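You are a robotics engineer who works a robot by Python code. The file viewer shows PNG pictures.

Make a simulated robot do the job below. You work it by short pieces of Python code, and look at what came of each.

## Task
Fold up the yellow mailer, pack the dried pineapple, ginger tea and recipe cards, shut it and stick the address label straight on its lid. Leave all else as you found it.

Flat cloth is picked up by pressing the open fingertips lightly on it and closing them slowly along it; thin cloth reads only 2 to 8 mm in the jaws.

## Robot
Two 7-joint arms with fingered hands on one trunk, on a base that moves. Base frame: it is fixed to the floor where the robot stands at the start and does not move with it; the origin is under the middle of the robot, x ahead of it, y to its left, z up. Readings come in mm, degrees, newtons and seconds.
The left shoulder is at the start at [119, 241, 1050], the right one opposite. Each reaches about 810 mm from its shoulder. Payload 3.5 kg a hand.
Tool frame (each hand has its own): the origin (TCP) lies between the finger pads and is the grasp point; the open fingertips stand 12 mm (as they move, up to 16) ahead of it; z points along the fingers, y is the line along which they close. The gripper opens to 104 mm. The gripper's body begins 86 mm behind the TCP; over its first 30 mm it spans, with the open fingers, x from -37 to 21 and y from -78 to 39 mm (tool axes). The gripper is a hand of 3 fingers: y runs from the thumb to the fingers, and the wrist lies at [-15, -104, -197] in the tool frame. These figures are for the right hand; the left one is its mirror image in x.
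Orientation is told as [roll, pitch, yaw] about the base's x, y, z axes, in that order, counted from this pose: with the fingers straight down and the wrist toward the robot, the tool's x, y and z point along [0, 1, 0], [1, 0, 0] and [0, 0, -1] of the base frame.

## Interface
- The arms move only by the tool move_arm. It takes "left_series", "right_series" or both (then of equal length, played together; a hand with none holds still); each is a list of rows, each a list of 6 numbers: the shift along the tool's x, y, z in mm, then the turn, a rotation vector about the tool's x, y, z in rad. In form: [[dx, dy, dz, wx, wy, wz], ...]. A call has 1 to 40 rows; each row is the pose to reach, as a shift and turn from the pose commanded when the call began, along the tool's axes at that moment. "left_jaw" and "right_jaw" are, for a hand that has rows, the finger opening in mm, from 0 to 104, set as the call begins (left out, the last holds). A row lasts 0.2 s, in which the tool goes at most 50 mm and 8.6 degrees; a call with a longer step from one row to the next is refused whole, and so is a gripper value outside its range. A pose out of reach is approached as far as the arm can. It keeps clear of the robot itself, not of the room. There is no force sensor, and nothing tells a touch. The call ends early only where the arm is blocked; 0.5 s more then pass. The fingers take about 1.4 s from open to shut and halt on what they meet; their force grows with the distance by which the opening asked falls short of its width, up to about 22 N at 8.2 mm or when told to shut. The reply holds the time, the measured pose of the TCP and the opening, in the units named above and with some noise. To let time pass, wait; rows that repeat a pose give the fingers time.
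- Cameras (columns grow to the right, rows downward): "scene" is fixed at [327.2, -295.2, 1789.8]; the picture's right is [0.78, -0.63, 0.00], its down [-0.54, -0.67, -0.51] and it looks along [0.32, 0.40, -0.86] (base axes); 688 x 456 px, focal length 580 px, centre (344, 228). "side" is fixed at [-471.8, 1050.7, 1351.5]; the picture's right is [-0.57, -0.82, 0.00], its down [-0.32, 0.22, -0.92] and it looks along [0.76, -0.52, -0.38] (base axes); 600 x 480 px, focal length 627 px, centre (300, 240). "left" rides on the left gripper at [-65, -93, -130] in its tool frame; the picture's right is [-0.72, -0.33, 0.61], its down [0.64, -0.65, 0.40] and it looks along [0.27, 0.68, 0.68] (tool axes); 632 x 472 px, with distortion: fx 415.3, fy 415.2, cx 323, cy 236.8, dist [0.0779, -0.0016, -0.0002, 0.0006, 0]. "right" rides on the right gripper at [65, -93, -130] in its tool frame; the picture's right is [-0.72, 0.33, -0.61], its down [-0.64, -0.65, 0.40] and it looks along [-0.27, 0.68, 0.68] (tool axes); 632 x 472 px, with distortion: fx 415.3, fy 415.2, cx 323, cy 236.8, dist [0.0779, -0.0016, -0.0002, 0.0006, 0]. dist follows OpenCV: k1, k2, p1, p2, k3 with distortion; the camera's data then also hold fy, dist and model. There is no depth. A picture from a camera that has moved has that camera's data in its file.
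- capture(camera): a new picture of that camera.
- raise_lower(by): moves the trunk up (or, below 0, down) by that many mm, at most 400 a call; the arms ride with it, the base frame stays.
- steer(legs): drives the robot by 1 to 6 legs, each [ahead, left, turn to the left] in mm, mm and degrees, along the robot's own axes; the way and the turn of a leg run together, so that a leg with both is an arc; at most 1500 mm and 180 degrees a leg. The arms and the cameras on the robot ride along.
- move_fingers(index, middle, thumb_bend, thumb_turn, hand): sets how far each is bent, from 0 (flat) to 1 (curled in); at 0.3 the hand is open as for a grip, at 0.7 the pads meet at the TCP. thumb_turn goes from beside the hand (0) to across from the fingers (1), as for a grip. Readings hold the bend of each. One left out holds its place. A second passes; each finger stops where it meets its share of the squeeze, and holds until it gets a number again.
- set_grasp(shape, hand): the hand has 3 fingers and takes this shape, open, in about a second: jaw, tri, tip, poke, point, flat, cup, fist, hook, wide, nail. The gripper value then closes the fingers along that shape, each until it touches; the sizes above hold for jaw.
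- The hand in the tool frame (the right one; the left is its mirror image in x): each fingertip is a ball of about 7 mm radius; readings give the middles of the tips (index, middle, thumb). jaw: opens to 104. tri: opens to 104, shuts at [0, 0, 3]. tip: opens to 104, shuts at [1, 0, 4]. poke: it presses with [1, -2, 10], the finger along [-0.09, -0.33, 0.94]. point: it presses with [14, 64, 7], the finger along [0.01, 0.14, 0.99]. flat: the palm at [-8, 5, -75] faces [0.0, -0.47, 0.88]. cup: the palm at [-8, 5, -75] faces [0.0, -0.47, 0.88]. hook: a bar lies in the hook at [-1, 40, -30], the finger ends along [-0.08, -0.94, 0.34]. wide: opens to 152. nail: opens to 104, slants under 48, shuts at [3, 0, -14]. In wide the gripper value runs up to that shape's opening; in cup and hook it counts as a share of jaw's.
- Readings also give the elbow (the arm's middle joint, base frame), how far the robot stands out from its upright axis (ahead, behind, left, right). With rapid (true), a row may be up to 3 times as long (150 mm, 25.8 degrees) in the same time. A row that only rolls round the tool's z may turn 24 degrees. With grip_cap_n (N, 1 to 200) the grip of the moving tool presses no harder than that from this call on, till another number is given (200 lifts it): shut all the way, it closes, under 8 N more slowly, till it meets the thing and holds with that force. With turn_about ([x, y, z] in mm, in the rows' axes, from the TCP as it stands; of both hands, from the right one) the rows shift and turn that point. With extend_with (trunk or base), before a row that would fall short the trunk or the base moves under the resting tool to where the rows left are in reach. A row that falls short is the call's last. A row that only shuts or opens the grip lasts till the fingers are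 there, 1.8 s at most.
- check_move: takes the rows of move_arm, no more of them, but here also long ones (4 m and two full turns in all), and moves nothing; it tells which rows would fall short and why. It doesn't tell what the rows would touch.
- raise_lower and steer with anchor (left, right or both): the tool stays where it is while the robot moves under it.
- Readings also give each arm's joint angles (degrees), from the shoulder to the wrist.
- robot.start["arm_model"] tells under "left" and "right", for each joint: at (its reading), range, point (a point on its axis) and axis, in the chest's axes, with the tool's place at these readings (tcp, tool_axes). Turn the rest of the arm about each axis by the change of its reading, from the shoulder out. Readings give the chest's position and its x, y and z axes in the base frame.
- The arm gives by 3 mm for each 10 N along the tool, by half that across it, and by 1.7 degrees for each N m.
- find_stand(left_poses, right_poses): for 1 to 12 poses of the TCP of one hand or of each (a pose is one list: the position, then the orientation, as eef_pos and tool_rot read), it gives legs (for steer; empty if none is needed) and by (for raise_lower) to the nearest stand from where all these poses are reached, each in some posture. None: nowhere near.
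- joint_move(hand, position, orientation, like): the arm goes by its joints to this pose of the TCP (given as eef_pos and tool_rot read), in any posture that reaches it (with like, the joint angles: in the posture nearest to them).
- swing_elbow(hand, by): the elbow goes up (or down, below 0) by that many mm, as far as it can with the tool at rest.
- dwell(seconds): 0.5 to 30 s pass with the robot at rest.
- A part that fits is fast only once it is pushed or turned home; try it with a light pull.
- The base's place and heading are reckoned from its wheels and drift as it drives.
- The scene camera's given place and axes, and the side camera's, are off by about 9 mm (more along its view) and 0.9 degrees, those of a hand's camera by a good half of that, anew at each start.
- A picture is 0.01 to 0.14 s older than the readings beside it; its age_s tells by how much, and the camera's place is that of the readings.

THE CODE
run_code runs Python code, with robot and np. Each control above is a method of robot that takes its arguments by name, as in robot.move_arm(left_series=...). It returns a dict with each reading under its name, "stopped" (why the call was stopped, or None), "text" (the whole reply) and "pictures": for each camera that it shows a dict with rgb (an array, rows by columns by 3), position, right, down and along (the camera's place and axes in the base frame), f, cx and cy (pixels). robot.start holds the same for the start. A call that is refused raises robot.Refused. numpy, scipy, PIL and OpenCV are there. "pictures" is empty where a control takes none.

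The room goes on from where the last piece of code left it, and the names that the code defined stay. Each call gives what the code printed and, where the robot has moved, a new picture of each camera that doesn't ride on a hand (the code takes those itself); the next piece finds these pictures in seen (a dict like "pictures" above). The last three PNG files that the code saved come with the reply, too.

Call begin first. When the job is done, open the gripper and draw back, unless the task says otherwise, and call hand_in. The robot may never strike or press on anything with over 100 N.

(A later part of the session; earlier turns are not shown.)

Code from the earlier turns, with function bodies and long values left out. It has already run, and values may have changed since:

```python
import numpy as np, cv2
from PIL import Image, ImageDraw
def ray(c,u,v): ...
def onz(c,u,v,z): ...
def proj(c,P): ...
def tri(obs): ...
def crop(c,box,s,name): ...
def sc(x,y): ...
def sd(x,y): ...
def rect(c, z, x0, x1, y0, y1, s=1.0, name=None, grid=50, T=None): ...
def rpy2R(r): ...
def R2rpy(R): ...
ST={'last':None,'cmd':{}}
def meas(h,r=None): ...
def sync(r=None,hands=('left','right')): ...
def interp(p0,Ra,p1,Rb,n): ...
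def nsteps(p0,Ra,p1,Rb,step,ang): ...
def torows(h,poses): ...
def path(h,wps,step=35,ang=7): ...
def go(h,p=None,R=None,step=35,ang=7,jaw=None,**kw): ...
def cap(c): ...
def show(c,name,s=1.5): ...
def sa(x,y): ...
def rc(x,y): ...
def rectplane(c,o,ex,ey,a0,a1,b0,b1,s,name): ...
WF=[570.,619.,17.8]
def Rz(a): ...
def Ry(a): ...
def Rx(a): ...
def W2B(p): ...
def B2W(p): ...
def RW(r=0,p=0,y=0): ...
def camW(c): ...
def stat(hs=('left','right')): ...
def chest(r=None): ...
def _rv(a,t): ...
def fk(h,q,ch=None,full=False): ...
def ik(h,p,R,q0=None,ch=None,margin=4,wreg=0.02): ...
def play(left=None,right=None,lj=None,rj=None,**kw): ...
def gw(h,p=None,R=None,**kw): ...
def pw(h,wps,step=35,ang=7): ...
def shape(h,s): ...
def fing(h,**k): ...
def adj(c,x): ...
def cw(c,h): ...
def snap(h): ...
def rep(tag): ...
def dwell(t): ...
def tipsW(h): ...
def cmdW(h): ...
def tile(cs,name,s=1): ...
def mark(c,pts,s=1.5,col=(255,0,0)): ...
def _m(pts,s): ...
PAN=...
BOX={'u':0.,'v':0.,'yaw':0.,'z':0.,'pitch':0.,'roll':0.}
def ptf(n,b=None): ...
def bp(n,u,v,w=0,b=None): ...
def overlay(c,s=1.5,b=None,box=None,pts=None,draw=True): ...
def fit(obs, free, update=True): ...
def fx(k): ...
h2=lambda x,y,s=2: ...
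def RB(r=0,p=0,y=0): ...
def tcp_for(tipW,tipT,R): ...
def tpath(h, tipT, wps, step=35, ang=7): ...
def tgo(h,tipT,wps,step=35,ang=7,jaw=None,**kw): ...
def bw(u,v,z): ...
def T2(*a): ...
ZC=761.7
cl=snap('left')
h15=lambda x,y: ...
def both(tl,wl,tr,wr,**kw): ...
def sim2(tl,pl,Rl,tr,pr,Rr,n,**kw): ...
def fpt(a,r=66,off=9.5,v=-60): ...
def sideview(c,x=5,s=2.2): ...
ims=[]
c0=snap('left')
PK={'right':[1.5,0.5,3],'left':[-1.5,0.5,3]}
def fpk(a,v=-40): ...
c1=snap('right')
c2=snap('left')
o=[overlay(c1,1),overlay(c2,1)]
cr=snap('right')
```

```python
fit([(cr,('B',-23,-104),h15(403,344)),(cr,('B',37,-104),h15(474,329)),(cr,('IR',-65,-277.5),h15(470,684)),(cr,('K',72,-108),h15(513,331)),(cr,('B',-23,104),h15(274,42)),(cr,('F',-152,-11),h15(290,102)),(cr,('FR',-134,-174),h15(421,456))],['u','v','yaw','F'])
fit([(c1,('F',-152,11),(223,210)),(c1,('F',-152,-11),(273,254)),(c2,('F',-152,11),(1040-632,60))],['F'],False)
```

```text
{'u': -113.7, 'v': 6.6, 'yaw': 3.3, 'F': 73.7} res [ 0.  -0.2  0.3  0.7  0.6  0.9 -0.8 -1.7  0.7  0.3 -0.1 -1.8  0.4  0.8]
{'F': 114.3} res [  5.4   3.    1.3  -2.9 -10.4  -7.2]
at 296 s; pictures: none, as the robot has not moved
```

```python
def tobox(p): return Rz(-BOX['yaw'])@(np.array(p)-[BOX['u'],BOX['v'],ZC])
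def fang(h='right',i=0,off=8.5):
    t=tobox(tipsW(h)[i]);du=t[0]+71;return 180-np.degrees(np.arctan2(t[2],du))+np.degrees(np.arcsin(off/np.hypot(du,t[2])))
shape('right','jaw');dwell(2);shape('right','poke');dwell(2);print(ST['last']['right_fingertips'])
tgo('right',PK['right'],[(bw(-125,-45,880),RB(0,-20,0)),(fpk(60),None,20)]+[(fpk(a),RB(0,-20+max(0,a-90)*0.4,0),8) for a in list(range(70,131,10))+[133]])
a=133
for i in range(5):
    m=fang();print(a,m)
    if m>130: break
    a+=max(1.5,131-m);tgo('right',PK['right'],[(fpk(a),None,4)])
stat()
tgo('right',PK['right'],[(fpt(a,70,9,-40),None,10) for a in (125,110,100,90,80,70)]+[(bw(-120,-60,880),None,20),(bw(-140,-190,900),RB(0,0,35))])
cr=snap('right');BOX['F']=90;overlay(cr,1.5).save('b.png')
```

```text
[[1.8, 0.1, 2.5], [-9.4, -3.3, -46.7], [5.8, -4.0, -41.2]]
133 127.32500059036742
136.67499940963256 134.0728940792582
left W [-74.1  49.  774.2] rpy [  0.3  -0.6 -76.9] err [-0.2 -2.4  4.2] w 90.4 tips [-67.7  -2.  770.9] [-51.4  -0.5 770.5] [-85.8  98.3 770.5] q [ 64.   0. -48.  26.  76. -59. -71.] elb [-338.  231. 1056.]
right W [-142.5  -36.5  817.9] rpy [-0.2 -2.8  3.5] err [-1.7 -0.   1.8] w 0.1 tips [-142.2  -34.6  815.5] [-147.5  -46.1  864.4] [-148.8  -30.9  858.8] q [ 55.  19. -72.  93.  15. -75.  66.] elb [-388. -302. 1015.]
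at 314 s; pictures: scene, side, b.png
```

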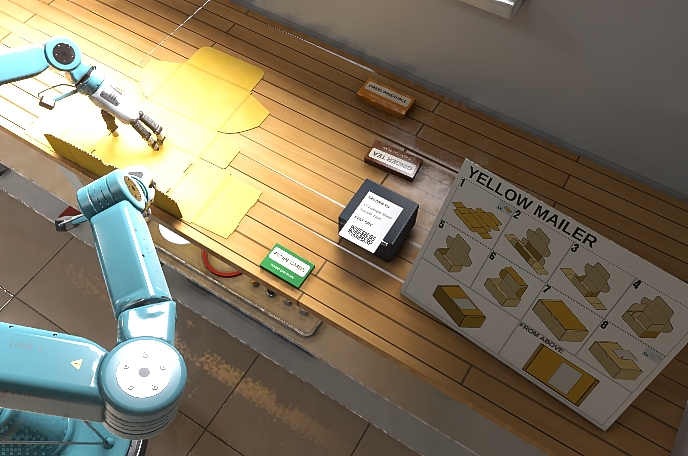

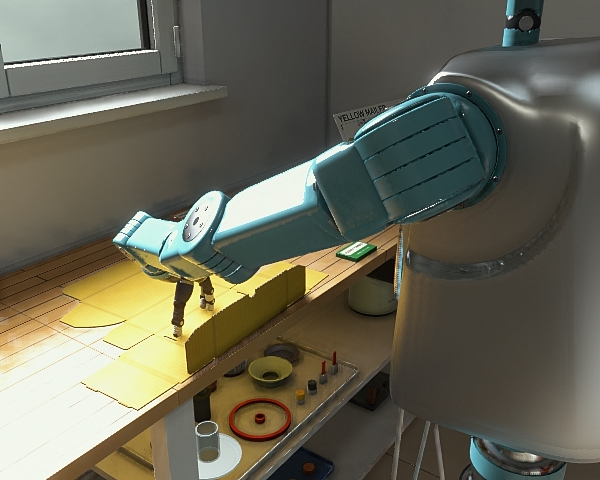

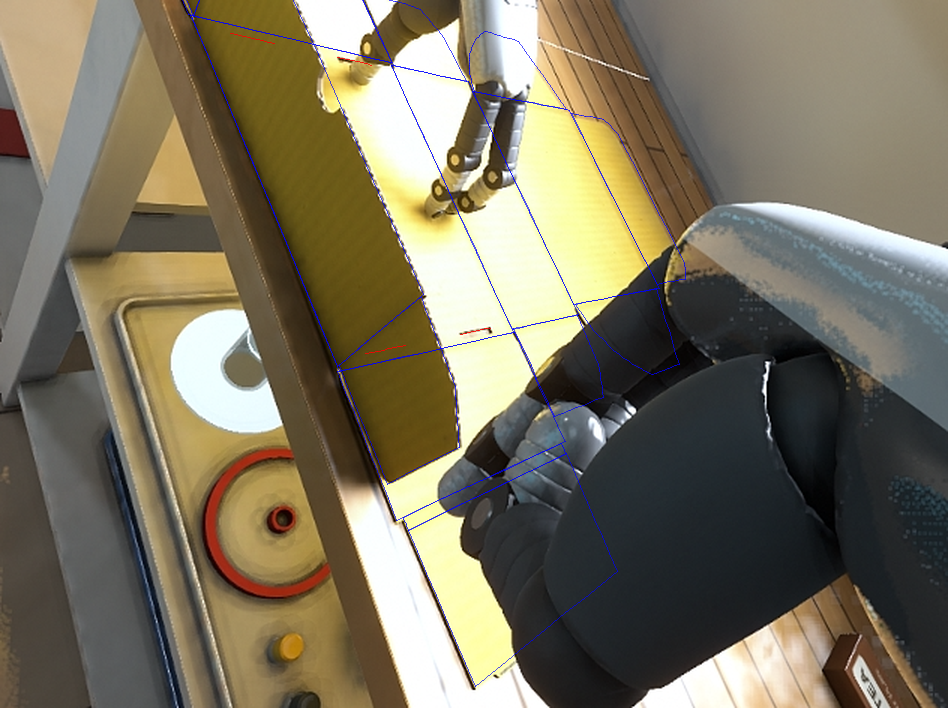

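```python
src12='''
def _finger(mcp,tip,L):
    mcp=np.array(mcp,float);tip=np.array(tip,float);d=tip[1:]-mcp[1:];best=None
    for b in np.radians(np.arange(0,111,2.)):
        an=np.array([0,b,1.85*b]);e=np.array([(np.array(L)*np.cos(an)).sum(),(np.array(L)*np.sin(an)).sum()])
        k=abs(np.linalg.norm(e)-np.linalg.norm(d))
        if best is None or k<best[0]: best=(k,an,e)
    _,an,e=best;an=an+np.arctan2(d[1],d[0])-np.arctan2(e[1],e[0]);P=[mcp];x=np.linspace(mcp[0],tip[0],4)
    for i in range(2): P.append(np.r_[x[i+1],P[-1][1:]+L[i]*np.array([np.cos(an[i]),np.sin(an[i])])])
    return P+[tip]
_HM={}
def handm(h,sh):
    key=(h,sh)
    if key in _HM: return _HM[key]
    if isinstance(sh,(int,float)):
        t=sh/104;I=(6,3+55*t,3.5);M=(-11,3+55*t,4);Tm=[(0,-25,-92),(0,-29-13*t,-52-3*t),(0,-16-40*t,-19),(0,-4-55*t,2)]
    else:
        I,M,Tm={'poke':((1.6,.5,2.7),(-9,-4,-46.5),[(0,-25,-92),(3,-45,-58),(5,-22,-30),(5,-3,-41)]),
        'point':((14,63.5,0),(-9.5,-7,-58),[(0,-25,-92),(10,-20,-50),(14,9,-22),(17,31,-27)]),
        'flat':((11,95.7,-24.6),(-12,106,-19.4),[(10,-25,-95),(28,5,-75),(36,36,-57),(40,56,-47)]),
        'scoop':((11,91,-18),(-10,100,-13),[(0,-25,-92),(0,-48,-58),(0,-52,-20),(1,-29,-15)]),
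        'hook':((8.5,34,-15.6),(-11,37,-11),[(10,-25,-95),(30,3,-73),(42,30,-54),(48,48,-41.5)]),
        'wide':((8,85,-13),(-11,85,-9),[(0,-25,-92),(0,-55,-64),(0,-75,-33),(0,-84,-12)])}[sh]
    S=[];N=[]
    def capsule(a,b,r0,r1,n):
        a=np.array(a,float);b=np.array(b,float);k=max(2,int(np.linalg.norm(b-a)/(0.7*min(r0,r1)))+1)
        for s in np.linspace(0,1,k): S.append(np.r_[a+(b-a)*s,r0+(r1-r0)*s]);N.append(n)
    for nm,P in(('idx',_finger((8,22,-76),I,(48,25,17))),('mid',_finger((-15,24,-76),M,(53,28,19)))):
        capsule(P[0],P[1],9.5,8.5,nm+'1');capsule(P[1],P[2],8.5,8,nm+'2');capsule(P[2],P[3],7.5,7.5,nm+'3')
    capsule(Tm[0],Tm[1],16,13,'th1');capsule(Tm[1],Tm[2],11,10,'th2');capsule(Tm[2],Tm[3],9,8,'th3')
    capsule((6,18,-84),(0,-55,-130),14,22,'palm');capsule((-18,20,-83),(-18,-55,-130),14,22,'palm')
    capsule((-15,-65,-150),(-15,-104,-197),34,45,'wrist')
    capsule((65,-93,-130),(71,-108,-145),18,20,'cam');capsule((71,-108,-145),(15,-85,-165),7,7,'brk')
    S=np.array(S)
    if h=='left': S[:,0]*=-1
    _HM[key]=(S,np.array(N));return _HM[key]
def handW(h,sh,p,R):
    S,N=handm(h,sh);return B2W(p+S[:,:3]@R.T),S[:,3],N
def _pdist(Q,pl):
    pl=np.array(pl,float);q=Q[:,:2];d=np.full(len(q),1e9);sg=[]
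    for i in range(len(pl)):
        a=pl[i-1];e=pl[i]-a;t=np.clip((q-a)@e/(e@e),0,1);d=np.minimum(d,np.linalg.norm(q-a-t[:,None]*e,axis=1));sg.append(e[0]*(q-a)[:,1]-e[1]*(q-a)[:,0])
    sg=np.array(sg);ins=(sg>=0).all(0)|(sg<=0).all(0);d[ins]=0;return np.hypot(d,Q[:,2])
def clear(h,sh,p,R,b=None,thr=6,other=None):
    C,r,N=handW(h,sh,p,R);out={}
    for n in PAN:
        Rp,t=ptf(n,b);d=_pdist((C-t)@Rp,PAN[n][3])-r-1;i=d.argmin()
        if d[i]<thr: out[n]=(str(N[i]),round(float(d[i])))
    d=np.where(C[:,0]>-204,C[:,2]-760.5,np.hypot(np.maximum(C[:,2]-760.5,0),C[:,0]+204))-r;i=d.argmin()
    if d[i]<thr: out['table']=(str(N[i]),round(float(d[i])))
    d=400-C[:,0]-r
    if d.min()<30: out['wall']=round(float(d.min()))
    d=np.linalg.norm(np.maximum(np.abs(C-[0,-515,800])-[75,62,45],0),axis=1)-r
    if d.min()<25: out['printer']=round(float(d.min()))
    if other is not None:
        C2,r2,N2=handW('left' if h=='right' else 'right',*other);D=np.linalg.norm(C[:,None]-C2[None],axis=2)-r[:,None]-r2[None];i,j=np.unravel_index(D.argmin(),D.shape)
        if D[i,j]<20: out['other']=(str(N[i]),str(N2[j]),round(float(D[i,j])))
    return out
def RF(d,n):
    # tool rotation (base frame) for a flat hand: fingers along d, palm facing n (both in W)
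    d=np.array(d,float);d/=np.linalg.norm(d);n=np.array(n,float);n-=d*(n@d);n/=np.linalg.norm(n)
    y=.883*d-.469*n;z=.469*d+.883*n;y/=np.linalg.norm(y);z-=y*(y@z);z/=np.linalg.norm(z)
    return Rz(WF[2])@np.stack([np.cross(y,z),y,z],1)
def RZY(z,y):
    z=np.array(z,float);z/=np.linalg.norm(z);y=np.array(y,float);y-=z*(y@z);y/=np.linalg.norm(y)
    return Rz(WF[2])@np.stack([np.cross(y,z),y,z],1)
def bdir(v): return Rz(BOX['yaw'])@np.array(v,float)
def tobox(p): return Rz(-BOX['yaw'])@(np.array(p)-[BOX['u'],BOX['v'],ZC])
def chshift(du=0,dv=0,dz=0):
    p,R=chest();return p+Rz(WF[2])@np.array([du,dv,dz],float),R
def ikpath(h,poses,ch=None,q0=None,verbose=True):
    q=q0;out=[]
    for p,R in poses:
        q,e=ik(h,p,R,q,ch);el=B2W(fk(h,q,ch,True)[2][3]);out.append((q,e))
        if verbose: print('  q',q.round(),'err',round(e,1),'elb',el.round())
    return out
'''
exec(src12);open('lib.py','a').write(src12)
BOX['F']=90
MID={'left':[11.5,105.7,-19],'right':[-10.5,106,-19]}
# lift pose: left pinch on the front wall
b=dict(BOX)
print(clear('left',0,W2B(bw(-71,35,820)),RB(0,0,0)))
# paddle poses behind the back wall
def pad(a,r,v,slope=18,lead=10,lidb=0):
    b=dict(BOX);b['K']=a;b['Ld']=lidb
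    n_=np.array([-np.sin(np.radians(a)),0,np.cos(np.radians(a))]);t_=np.array([np.cos(np.radians(a)),0,np.sin(np.radians(a))])
    d=np.array([0,1,0])+np.tan(np.radians(lead))*n_-np.tan(np.radians(slope))*t_
    R=RF(bdir(d),bdir(n_));tip=bp('K' if r<81 else 'Ld',71+r,v,-9,b)
    return b,tcp_for(tip,MID['right'],R),R
lp=(tcp_for(bw(-5,55,769),MID['left'],RB(0,0,-90)@Rx(0)),RB(0,0,-90))
for du in (120,):
  ps=[]
  for a in (45,60,75,90,105,120,132):
    b,p,R=pad(a,110,0);print(a,clear('right','flat',p,R,b,other=('flat',)+lp),'|',clear('left','flat',*lp,b));ps.append((p,R))
  ikpath('right',ps,chshift(du));ikpath('left',[lp],chshift(du))
```

```text
{'F': ('mid3', -5)}
45 {'Ld': ('mid3', 1)} | {'B': ('mid3', -1), 'F': ('th3', 5), 'FL': ('th3', 6), 'table': ('mid3', 1)}
60 {'Ld': ('mid3', 1)} | {'B': ('mid3', -1), 'F': ('th3', 5), 'FL': ('th3', 6), 'table': ('mid3', 1)}
75 {'Ld': ('mid3', 1)} | {'B': ('mid3', -1), 'F': ('th3', 5), 'FL': ('th3', 6), 'table': ('mid3', 1)}
90 {'Ld': ('mid3', 1)} | {'B': ('mid3', -1), 'F': ('th3', 5), 'FL': ('th3', 6), 'table': ('mid3', 1)}
105 {'Ld': ('mid3', 1)} | {'B': ('mid3', -1), 'F': ('th3', 5), 'FL': ('th3', 6), 'table': ('mid3', 1)}
120 {'Ld': ('mid3', 1)} | {'B': ('mid3', -1), 'F': ('th3', 5), 'FL': ('th3', 6), 'DL': ('palm', 3), 'table': ('mid3', 1)}
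132 {'Ld': ('mid3', 1)} | {'B': ('mid3', -1), 'F': ('th3', 5), 'FL': ('th3', 6), 'DL': ('palm', -11), 'table': ('mid3', 1)}
  q [  63.    7.  -34.   11.  118. -103.   27.] err 145.8 elb [-233. -251. 1053.]
  q [  67.    7.  -42.   11.  116. -107.   10.] err 114.9 elb [-223. -247. 1070.]
  q [  69.    6.  -47.   11.  113. -109.   -7.] err 77.0 elb [-217. -240. 1081.]
  q [  70.    4.  -48.   11.  107. -110.  -21.] err 35.5 elb [-215. -233. 1085.]
  q [  63.   10.  -48.   30.  106. -105.  -25.] err 0.0 elb [-234. -264. 1053.]
  q [ 50.  23. -45.  65. 103. -93. -22.] err 0.0 elb [-286. -328. 1009.]
  q [ 42.  29. -44.  79.  98. -83. -26.] err 0.0 elb [-322. -356.  992.]
  q [ 34.  40. -49.  94.  76. -61. -56.] err 0.0 elb [-355.  432.  995.]
at 314 s; pictures: none, as the robot has not moved
```

```python
gw('left',cmdW('left')+[0,0,120],step=20)
shape('right','jaw');dwell(2)
play(left=pw('left',[([-200,330,980],RW(0,0,-30))]),right=pw('right',[(bw(-71,-35,890),RB(0,0,0))]),rj=40)
gw('right',bw(-71,-35,818),step=15);gw('right',jaw=0);dwell(0.5);stat(['right']);print(ST['last']['right_fingertips'])
def carry(h,tgt,n,pivot=(55,0),**kw):
    # move the box (held by hand h) from BOX to tgt=(u,v,yaw)
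    p0,Ra=ST['cmd'][h];loc=tobox(B2W(p0));y0=BOX['yaw'];pv=np.array([*pivot,0.])
    c0=bw(*pivot,0);c1=Rz(tgt[2])@pv+[tgt[0],tgt[1],0];ps=[]
    for k in range(1,n+1):
        s=k/n;y=y0+(tgt[2]-y0)*s;c=c0+(c1-c0)*s
        ps.append((W2B(c+Rz(y)@(loc-pv)+[0,0,ZC]),Rz(y-y0)@Ra))
    r=play(**{h:ps},**kw);BOX.update(u=tgt[0],v=tgt[1],yaw=tgt[2]);return r
carry('right',(-102,-20,35),14);stat(['right']);print(ST['last']['right_fingertips'])
tile([overlay(snap('right'),1),overlay(snap('left'),1)],'a.png');overlay(fx('scene'),2,box=(0,0,400,300)).save('b.png')
```

```text
right W [-183.1  -33.3  820. ] rpy [-0.2 -0.2  3.2] err [-0.5 -0.9  2. ] w 0.1 tips [-177.3  -25.8  815.6] [-175.1  -42.5  816.6] [-189.5  -34.1  817.6] q [ 54.  21. -74. 101.  16. -82.  69.] elb [-397. -312. 1009.]
[[7.2, 6.2, 4.4], [-9.6, 7.5, 3.5], [-0.4, -6.4, 2.4]]
right W [-141.7  -90.4  819. ] rpy [-0.4 -0.5 34.5] err [-1.7 -1.   1. ] w 0.1 tips [-139.6  -80.7  814.8] [-131.7  -95.4  815.9] [-147.6  -93.6  816.4] q [ 62.  34. -77.  94.  44. -50.  29.] elb [-393. -377. 1058.]
[[6.8, 7.2, 4.2], [-9.8, 5.4, 3.2], [0.7, -6.7, 2.5]]
at 329 s; pictures: scene, side, a.png, b.png
```

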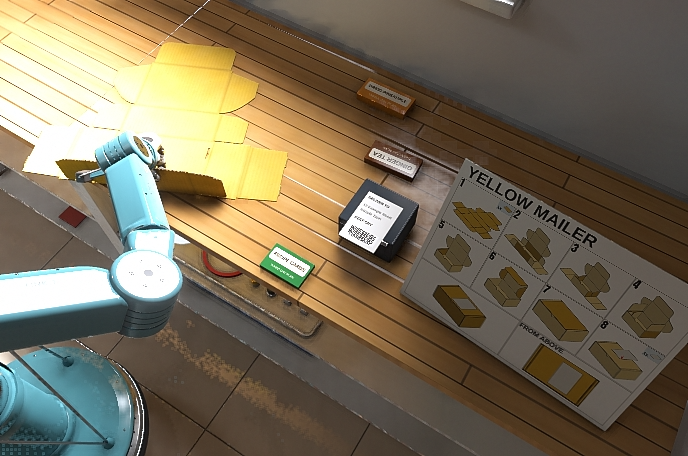

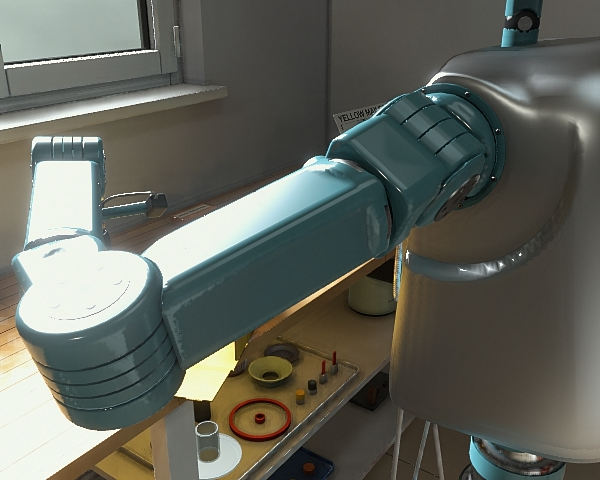

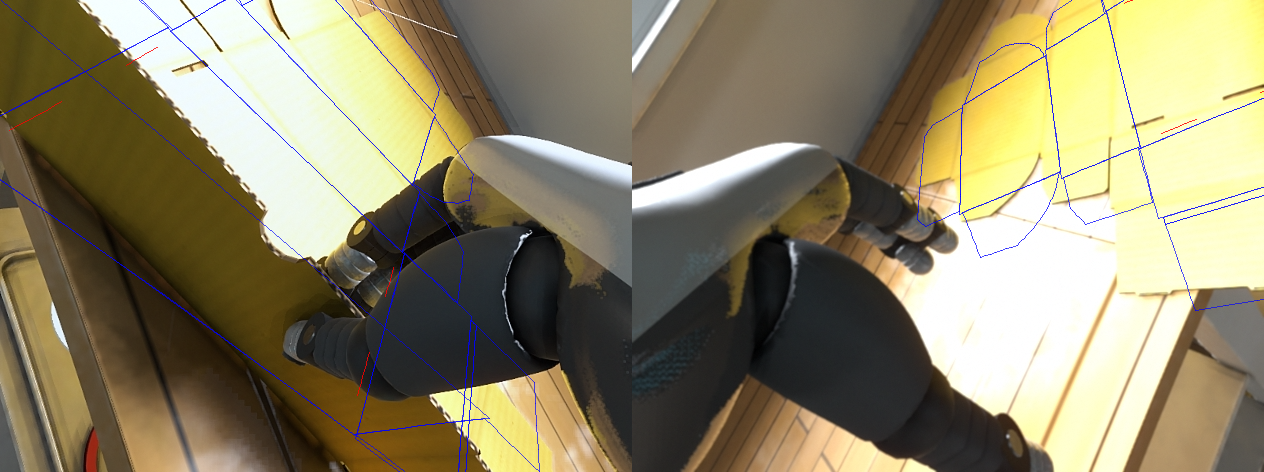

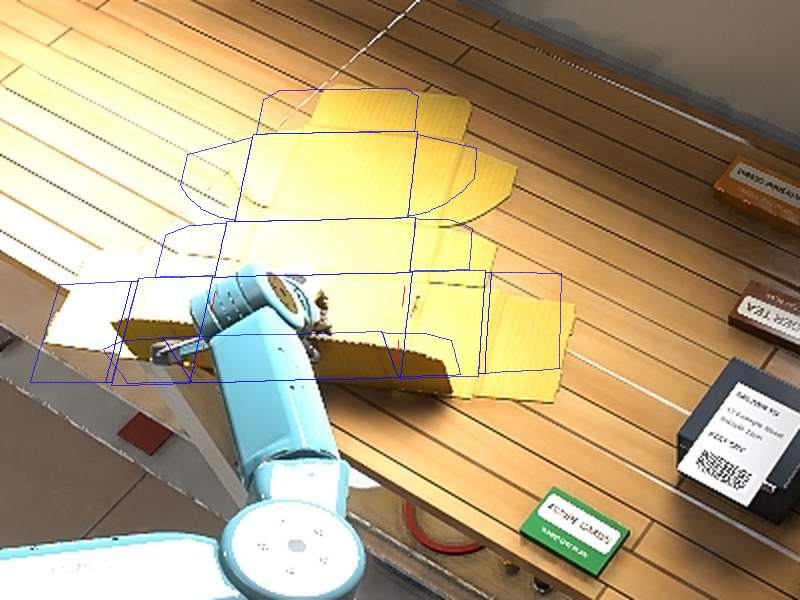

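```python
carry('right',(-85,-35,70),14);stat(['right'])
b=dict(BOX);overlay(fx('scene'),1.5,box=(0,0,400,300)).save('b.png')
carry('right',(-100,-30,100),12);stat(['right'])
overlay(fx('scene'),1.5,box=(0,0,400,300)).save('c.png')
tile([overlay(snap('right'),1),overlay(snap('left'),1)],'a.png')
```

```text
right W [ -77.5 -114.4  818.4] rpy [-0.3 -0.2 69.8] err [-1.1 -0.7  0.4] w 0.1 tips [ -78.4 -105.7  814.5] [ -66.5 -112.7  815.3] [ -79.  -119.5  815.2] q [ 70.  22. -73.  53.  96. -54. -54.] elb [-353. -319. 1078.]
NOTE right hand out of reach, approached as far as the arm can row 7 (row 7: the arm is stretched; short by 3.0 mm and 2.0 degrees)
STOPPED None
right W [ -65.  -109.   818.5] rpy [-0.2  0.2 85.1] err [0. 0. 0.] w 0.1 tips [ -70.  -101.3  814.3] [ -53.  -104.2  814.5] [ -65.5 -114.5  815.7] q [ 76.   4. -68.  13. 103. -70. -90.] elb [-326. -221. 1105.]
at 334 s; pictures: scene, side, b.png, c.png, a.png
```

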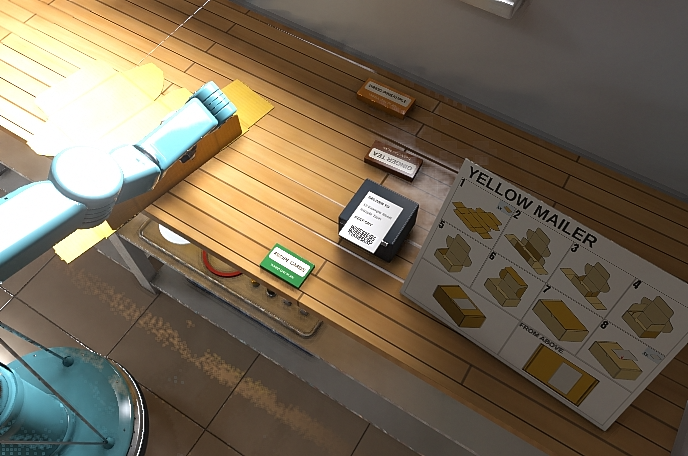

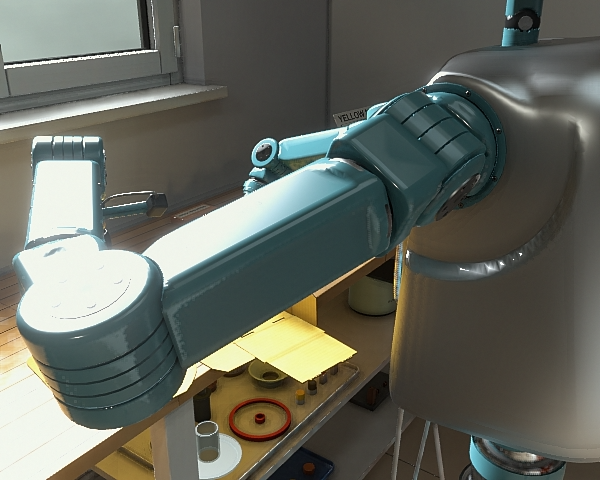

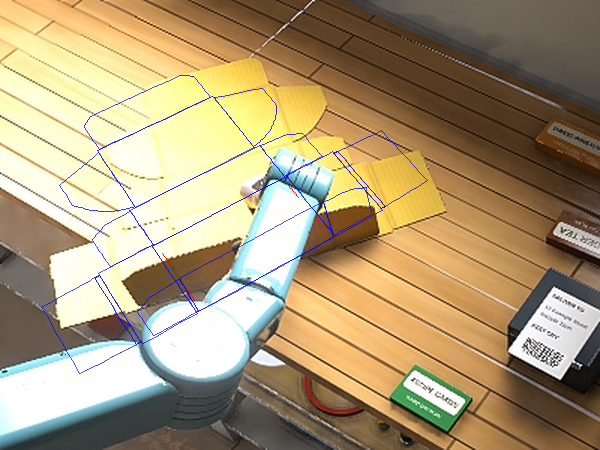

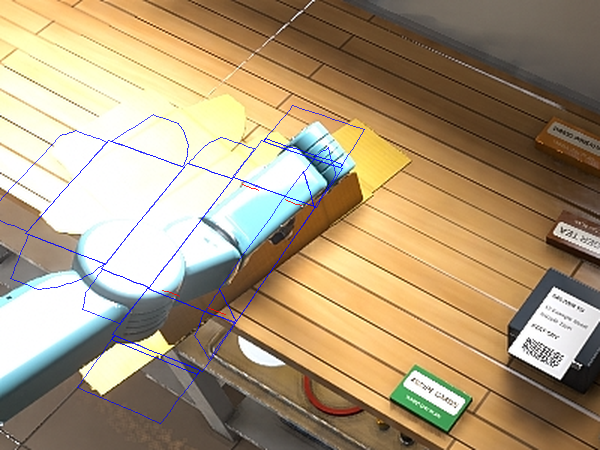

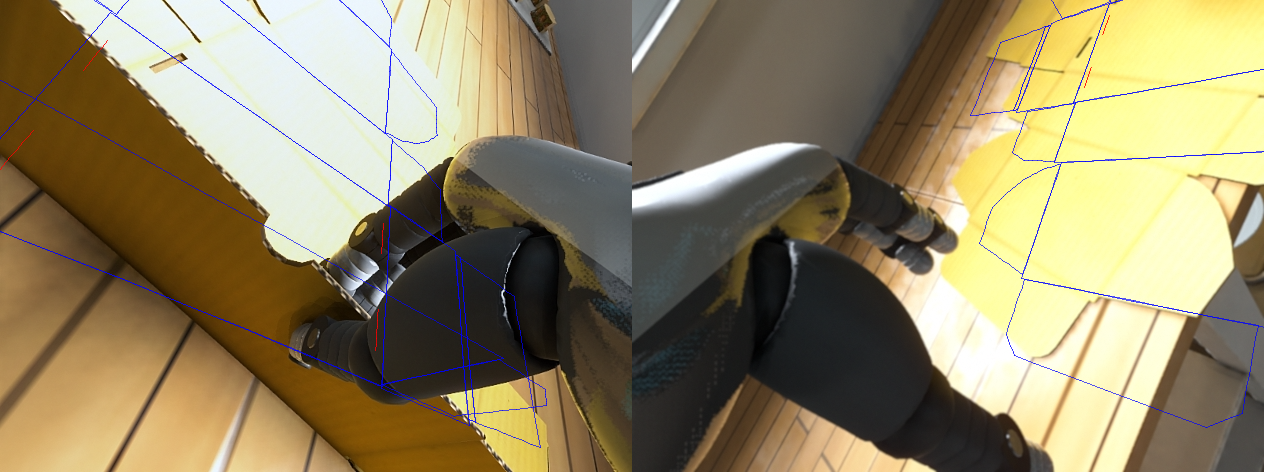

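```python
gw('right',jaw=40);dwell(0.3)
play(right=pw('right',[([-85,-112,900],None,15),([-190,-200,930],RW(0,0,45))]),left=pw('left',[([-260,200,930],RW(0,0,-10))]))
BOX.update(u=-95,v=-40,yaw=76)
cl=snap('left');cr=snap('right');overlay(cl,1.5).save('a.png');overlay(cr,1.5).save('b.png');stat()
```

```text
Traceback (most recent call last):
  File "code46", line 2, in <module>
    gw('right',jaw=40);dwell(0.3)
                       ~~~~~^^^^^
Refused: 0.3 is not a number from 0.5 to 30
at 336 s; pictures: scene, side
```

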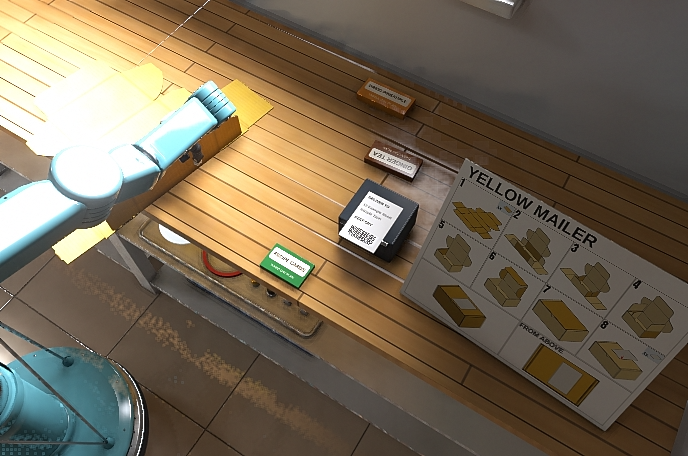

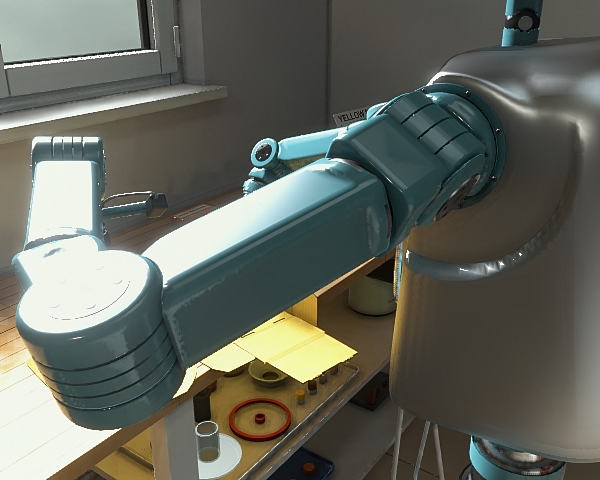

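```python
play(right=pw('right',[([-70,-110,900],None,15),([-190,-200,930],RW(0,0,45))]),left=pw('left',[([-240,230,930],RW(0,0,-20))]))
BOX.update(u=-95,v=-40,yaw=76)
cl=snap('left');cr=snap('right');overlay(cl,1.5).save('a.png');overlay(cr,1.5).save('b.png');stat()
```

```text
left W [-240.7  229.2  929.5] rpy [ -0.3   0.  -19.8] err [-0.7 -0.8 -0.5] w 91.7 tips [-192.9  206.2  926.3] [-188.3  220.8  925.8] [-290.3  247.6  926.5] q [ 36.  58. -38. 134.  44. -76.  40.] elb [-494.  503. 1064.]
right W [-190.  -198.3  930.6] rpy [ 0.2 -0.4 45.1] err [0.  1.7 0.6] w 40.0 tips [-176.  -175.2  925.6] [-163.3 -187.   927. ] [-210.1 -217.4  927. ] q [ 74.  60. -75. 112.  74. -51.   6.] elb [-457. -476. 1142.]
at 338 s; pictures: scene, side, a.png, b.png
```

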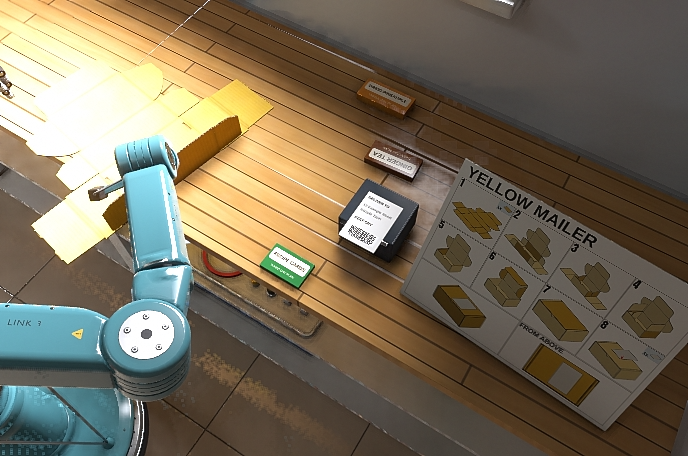

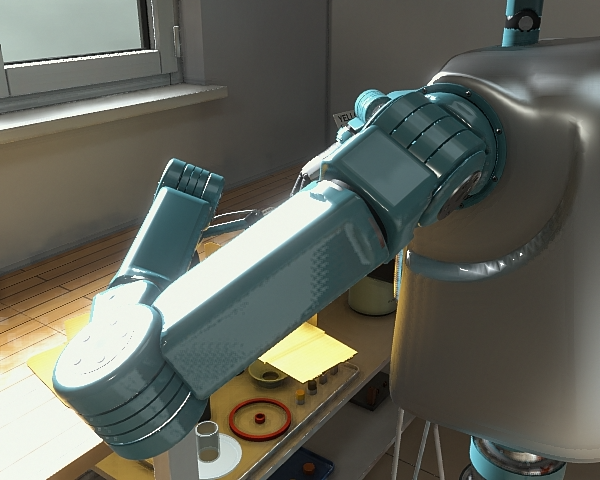

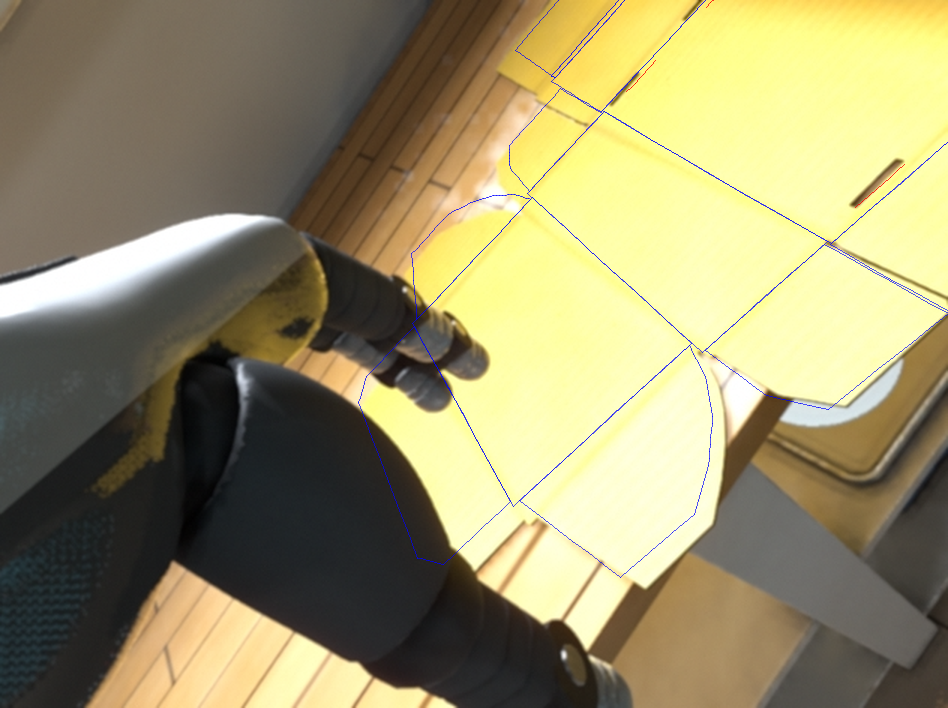

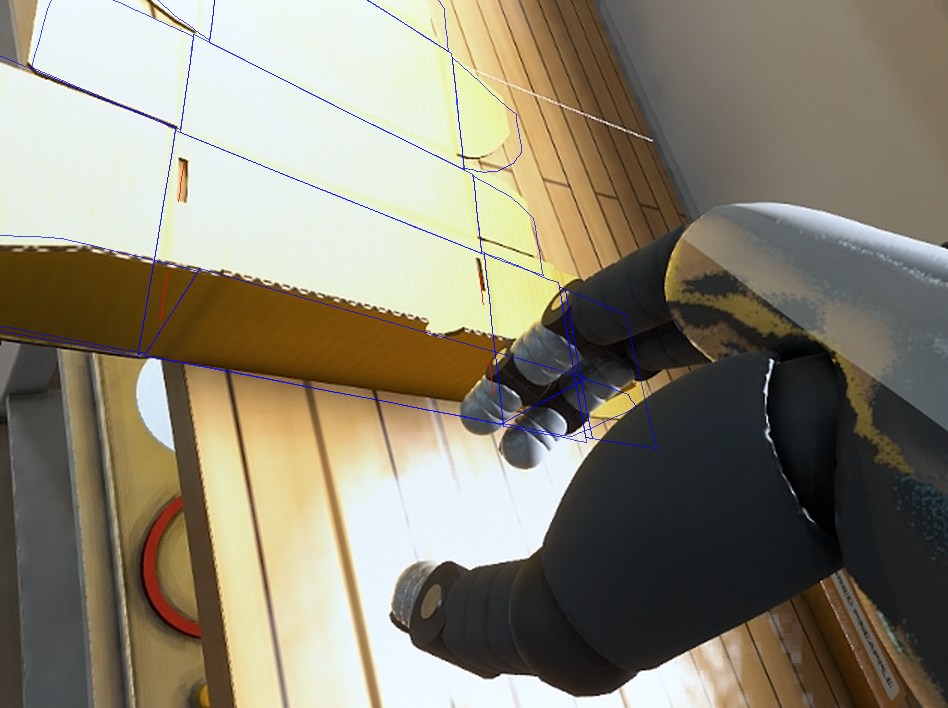

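```python
fit([(cl,('B',37,104),h15(876,183)),(cl,('B',37,-104),h15(625,88)),(cl,('DL',259,172),h15(645,587)),(cr,('B',37,104),h15(184,180)),(cr,('B',37,-104),h15(481,274)),(cr,('F',-152,11),h15(427,319)),(cr,('K',72,108),h15(176,127))],['u','v','yaw','F'])
r=robot.steer(legs=[[60,0,0]]);sync(r);print(B2W(r['robot x, y, heading']))
play(right=pw('right',[(bw(-71,30,890),RB(0,0,0))]),left=pw('left',[([-200,330,960],RW(0,0,-20))]))
gw('right',bw(-71,30,812),step=15);gw('right',jaw=0);dwell(0.5);stat(['right'])
carry('right',(-113,-20,97),10);stat(['right'])
BOX['yaw']=90
overlay(fx('scene'),1.5,box=(0,0,400,300)).save('c.png')
tile([overlay(snap('right'),1),overlay(snap('left'),1)],'a.png')
```

```text
{'u': -90.2, 'v': -34.9, 'yaw': 79.5, 'F': 92.0} res [ 1.2  1.3  2.   1.2 -1.9  3.6 -0.   1.9  0.1  1.   1.2 -0.2  1.7  2.6]
[-614.4   16.4   17.4]
right W [-132.9  -98.1  811.2] rpy [ 0.1  0.  79.4] err [-0.2  1.2 -0.8] w 0.0 tips [-138.2  -93.8  806.8] [-121.3  -96.4  808. ] [-134.8 -106.1  807.9] q [ 65.  38. -80.  87.  89. -49. -42.] elb [-335. -389. 1072.]
right W [-134.1  -93.3  810.3] rpy [ 0.1 -0.5 96.9] err [ 0.1  0.9 -1.7] w 0.0 tips [-141.8  -89.6  804.8] [-123.2  -90.1  808.7] [-135.6 -101.4  807.3] q [ 66.  32. -77.  78.  99. -60. -65.] elb [-320. -368. 1070.]
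at 348 s; pictures: scene, side, c.png, a.png
```

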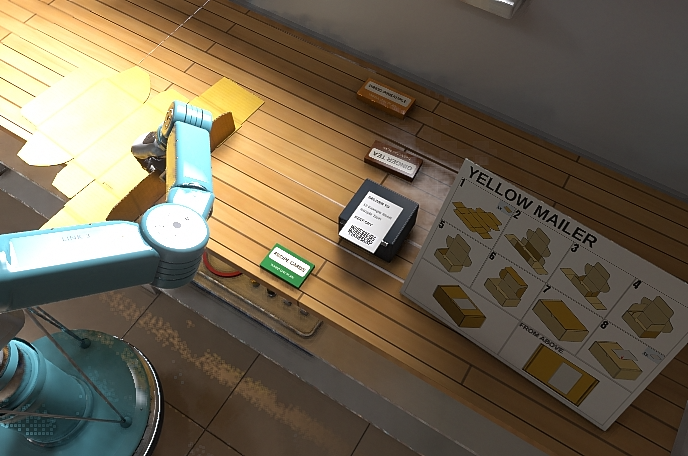

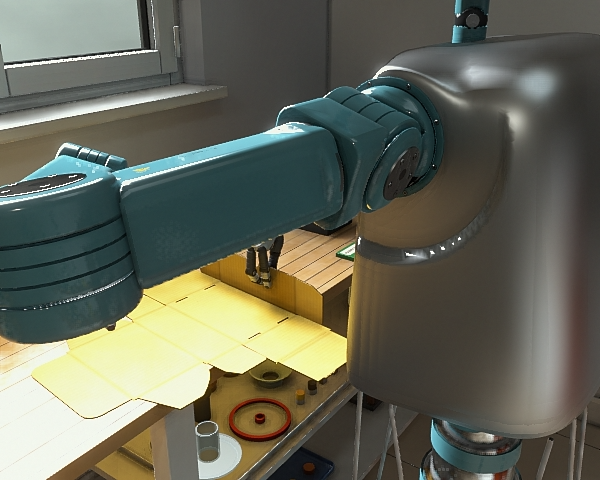

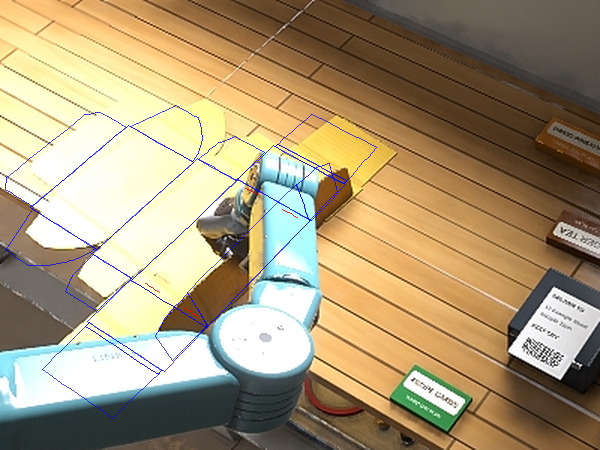

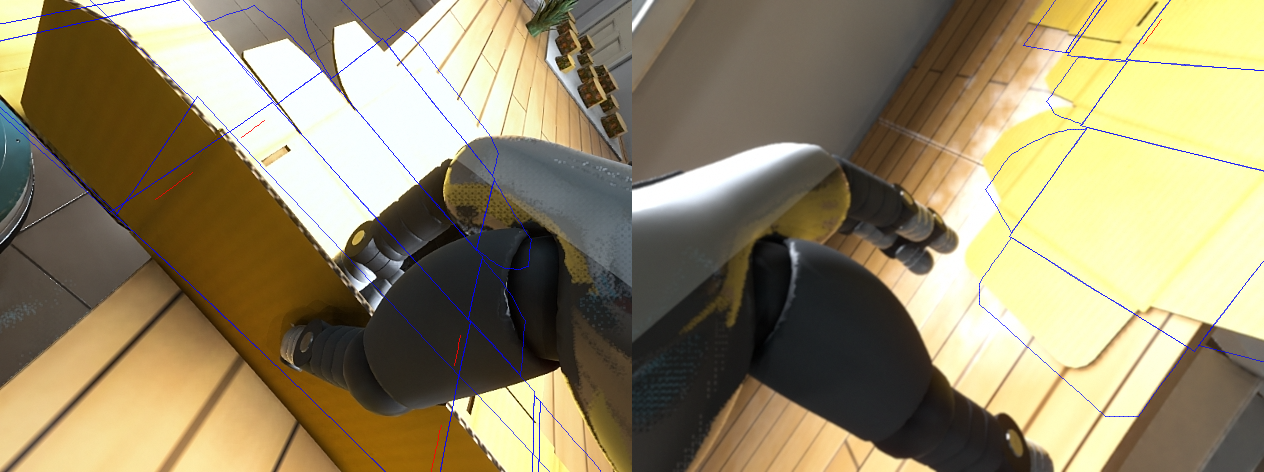

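```python
gw('right',cmdW('right')+[-14,0,0],RW(0,0,105),step=3,ang=1.5)
gw('right',None,RW(0,0,92));gw('right',jaw=40)
play(right=pw('right',[(cmdW('right')+[0,0,90],None,15),([-190,-120,930],RW(0,0,35))]),left=pw('left',[([-240,230,930],RW(0,0,-20))]))
BOX.update(u=-115,v=-28,yaw=88,F=91)
cl=snap('left');cr=snap('right');overlay(cl,1.5).save('a.png');overlay(cr,1.5).save('b.png')
```

```text
NOTE left hand out of reach, approached as far as the arm can row 4 (row 4: joint 4 at its end (1 is at the shoulder); short by 24.0 mm and 0.0 degrees)
STOPPED None
at 353 s; pictures: scene, side, a.png, b.png
```

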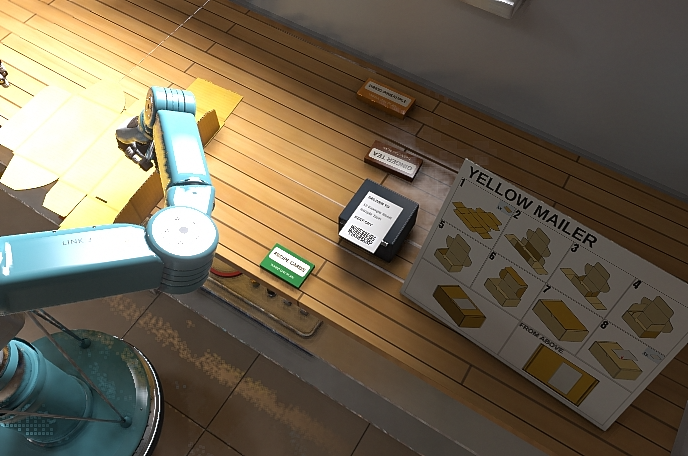

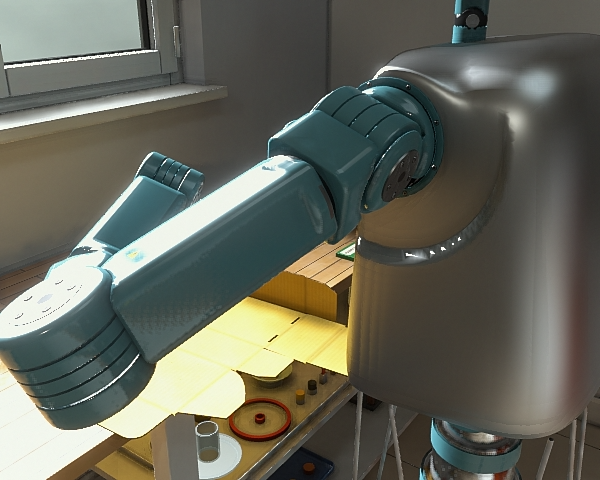

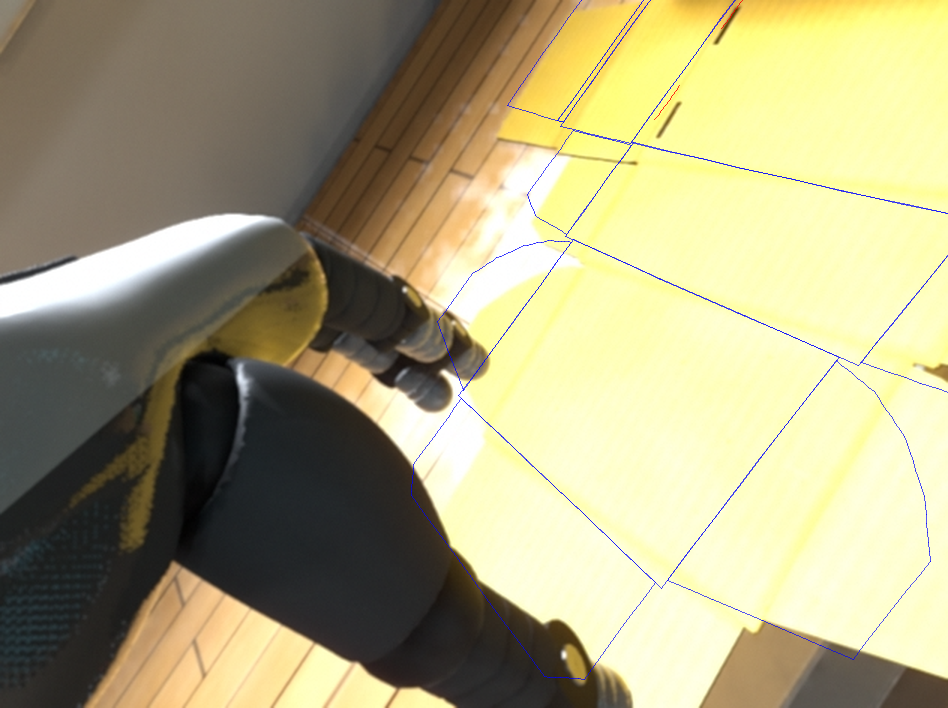

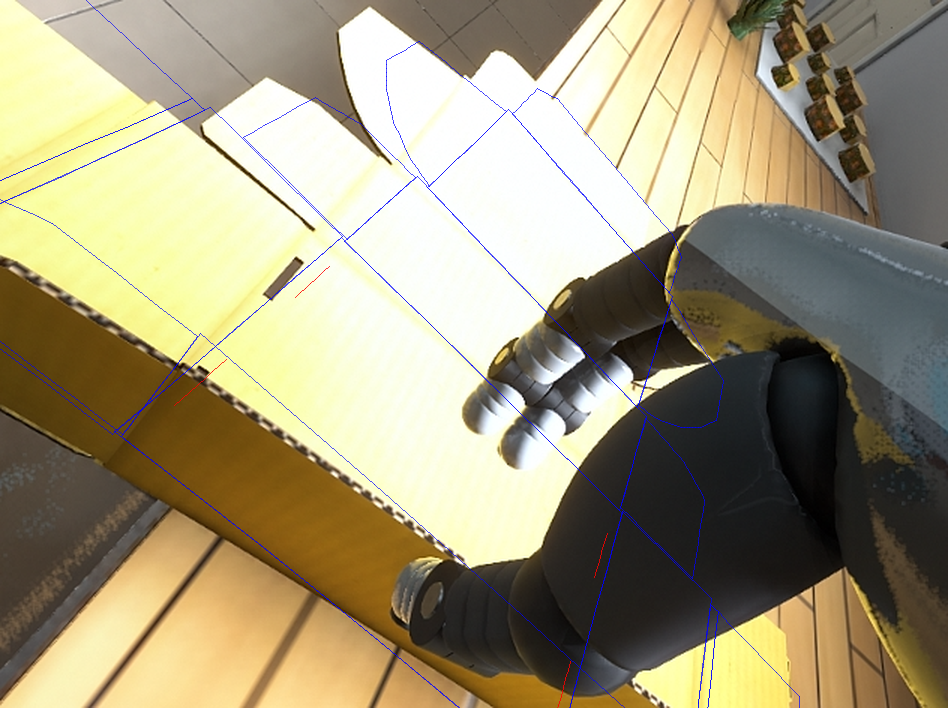

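```python
fit([(cl,('B',37,-104),h15(669,119)),(cl,('B',-37,-104),h15(727,25)),(cl,('K',72,-108),h15(636,163)),(cl,('K',153,101),h15(915,365)),(cr,('B',37,104),h15(283,278)),(cr,('K',72,108),h15(314,229)),(cr,('K',153,101),h15(391,163)),(cr,('DL',259,172),h15(369,7))],['u','v','yaw'])
def padL(a,r,v,slope=0,lead=12,lidb=0,roll=0):
    b=dict(BOX);b['K']=a;b['Ld']=lidb
    aa=np.radians(a+(lidb if r>81 else 0));n_=np.array([-np.sin(aa),0,np.cos(aa)]);t_=np.array([np.cos(aa),0,np.sin(aa)])
    d=np.array([0,-1,0])+np.tan(np.radians(lead))*n_-np.tan(np.radians(slope))*t_
    nn=np.cos(np.radians(roll))*n_-np.sin(np.radians(roll))*t_
    R=RF(bdir(d),bdir(nn));tip=bp('K' if r<81 else 'Ld',71+r,v,-9,b)
    return b,tcp_for(tip,MID['left'],R),R
Rh=RF(bdir([0,-1,-0.45]),[0,0,-1]);rp=(tcp_for(bw(-12,45,769),MID['right'],Rh),Rh)
print(R2rpy(Rz(-WF[2])@Rh))
for du,dz in ((-130,0),):
  ps=[]
  for a,sl,ro in ((0,-20,60),(20,-20,50),(45,-15,35),(75,0,15),(90,5,0),(120,20,0),(132,25,0)):
    b,p,R=padL(a,150,85 if a<10 else 55,sl,15,0,ro);print(a,clear('left','flat',p,R,b,other=('flat',)+rp),'|',clear('right','flat',*rp,b));ps.append((p,R))
  ikpath('left',ps,chshift(du,0,dz));ikpath('right',[rp],chshift(du,0,dz))
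```

```text
{'u': -121.9, 'v': -26.8, 'yaw': 94.3} res [-0.1  0.6  0.1  1.2  0.9 -0.3 -3.1 -1.2 -0.8 -0.3 -1.4  0.6 -1.2 -0.5
 -0.4 -1.4]
[ 0.  -3.7  4.3]
0 {'Ld': ('idx3', -1), 'DL': ('idx2', -8)} | {'B': ('mid3', -1), 'table': ('mid3', 1)}
20 {'Ld': ('idx3', -8), 'DL': ('th2', -10)} | {'B': ('mid3', -1), 'table': ('mid3', 1)}
45 {'Ld': ('idx3', -8), 'DL': ('th3', -9)} | {'B': ('mid3', -1), 'table': ('mid3', 1)}
75 {'Ld': ('idx3', -2), 'DL': ('th3', 3)} | {'B': ('mid3', -1), 'table': ('mid3', 1)}
90 {'Ld': ('mid3', 1)} | {'B': ('mid3', -1), 'table': ('mid3', 1)}
120 {'Ld': ('mid3', 1), 'other': ('palm', 'wrist', 12)} | {'B': ('mid3', -1), 'K': ('th3', 2), 'KL': ('th1', -4), 'DL': ('palm', 6), 'table': ('mid3', 1)}
132 {'Ld': ('mid3', 1), 'other': ('wrist', 'wrist', -9)} | {'B': ('mid3', -1), 'K': ('th3', -8), 'KL': ('th2', -11), 'DL': ('palm', -9), 'table': ('mid3', 1)}
  q [ 23.  -8. -40.  12.  39.  90.  99.] err 13.0 elb [-573.  191.  926.]
  q [ 21.  -0. -42.  29.  35.  80.  88.] err 0.0 elb [-580.  233.  917.]
  q [ 11.  16. -43.  69.  32.  53.  74.] err 0.0 elb [-632.  321.  912.]
  q [  3.  22. -33. 104.  32.   5.  71.] err 0.0 elb [-667.  352.  917.]
  q [  1.  10. -27. 111.  26. -16.  73.] err 0.0 elb [-678.  295.  904.]
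  q [ 10. -17. -32. 107. -18. -61.  79.] err 0.0 elb [-639.  150.  922.]
  q [ 21. -19. -42.  93. -28. -73.  92.] err 0.0 elb [-588.  137.  939.]
  q [ 30.  16. -58.  95.  -5. -70.  56.] err 0.0 elb [-554. -287.  937.]
at 353 s; pictures: none, as the robot has not moved
```

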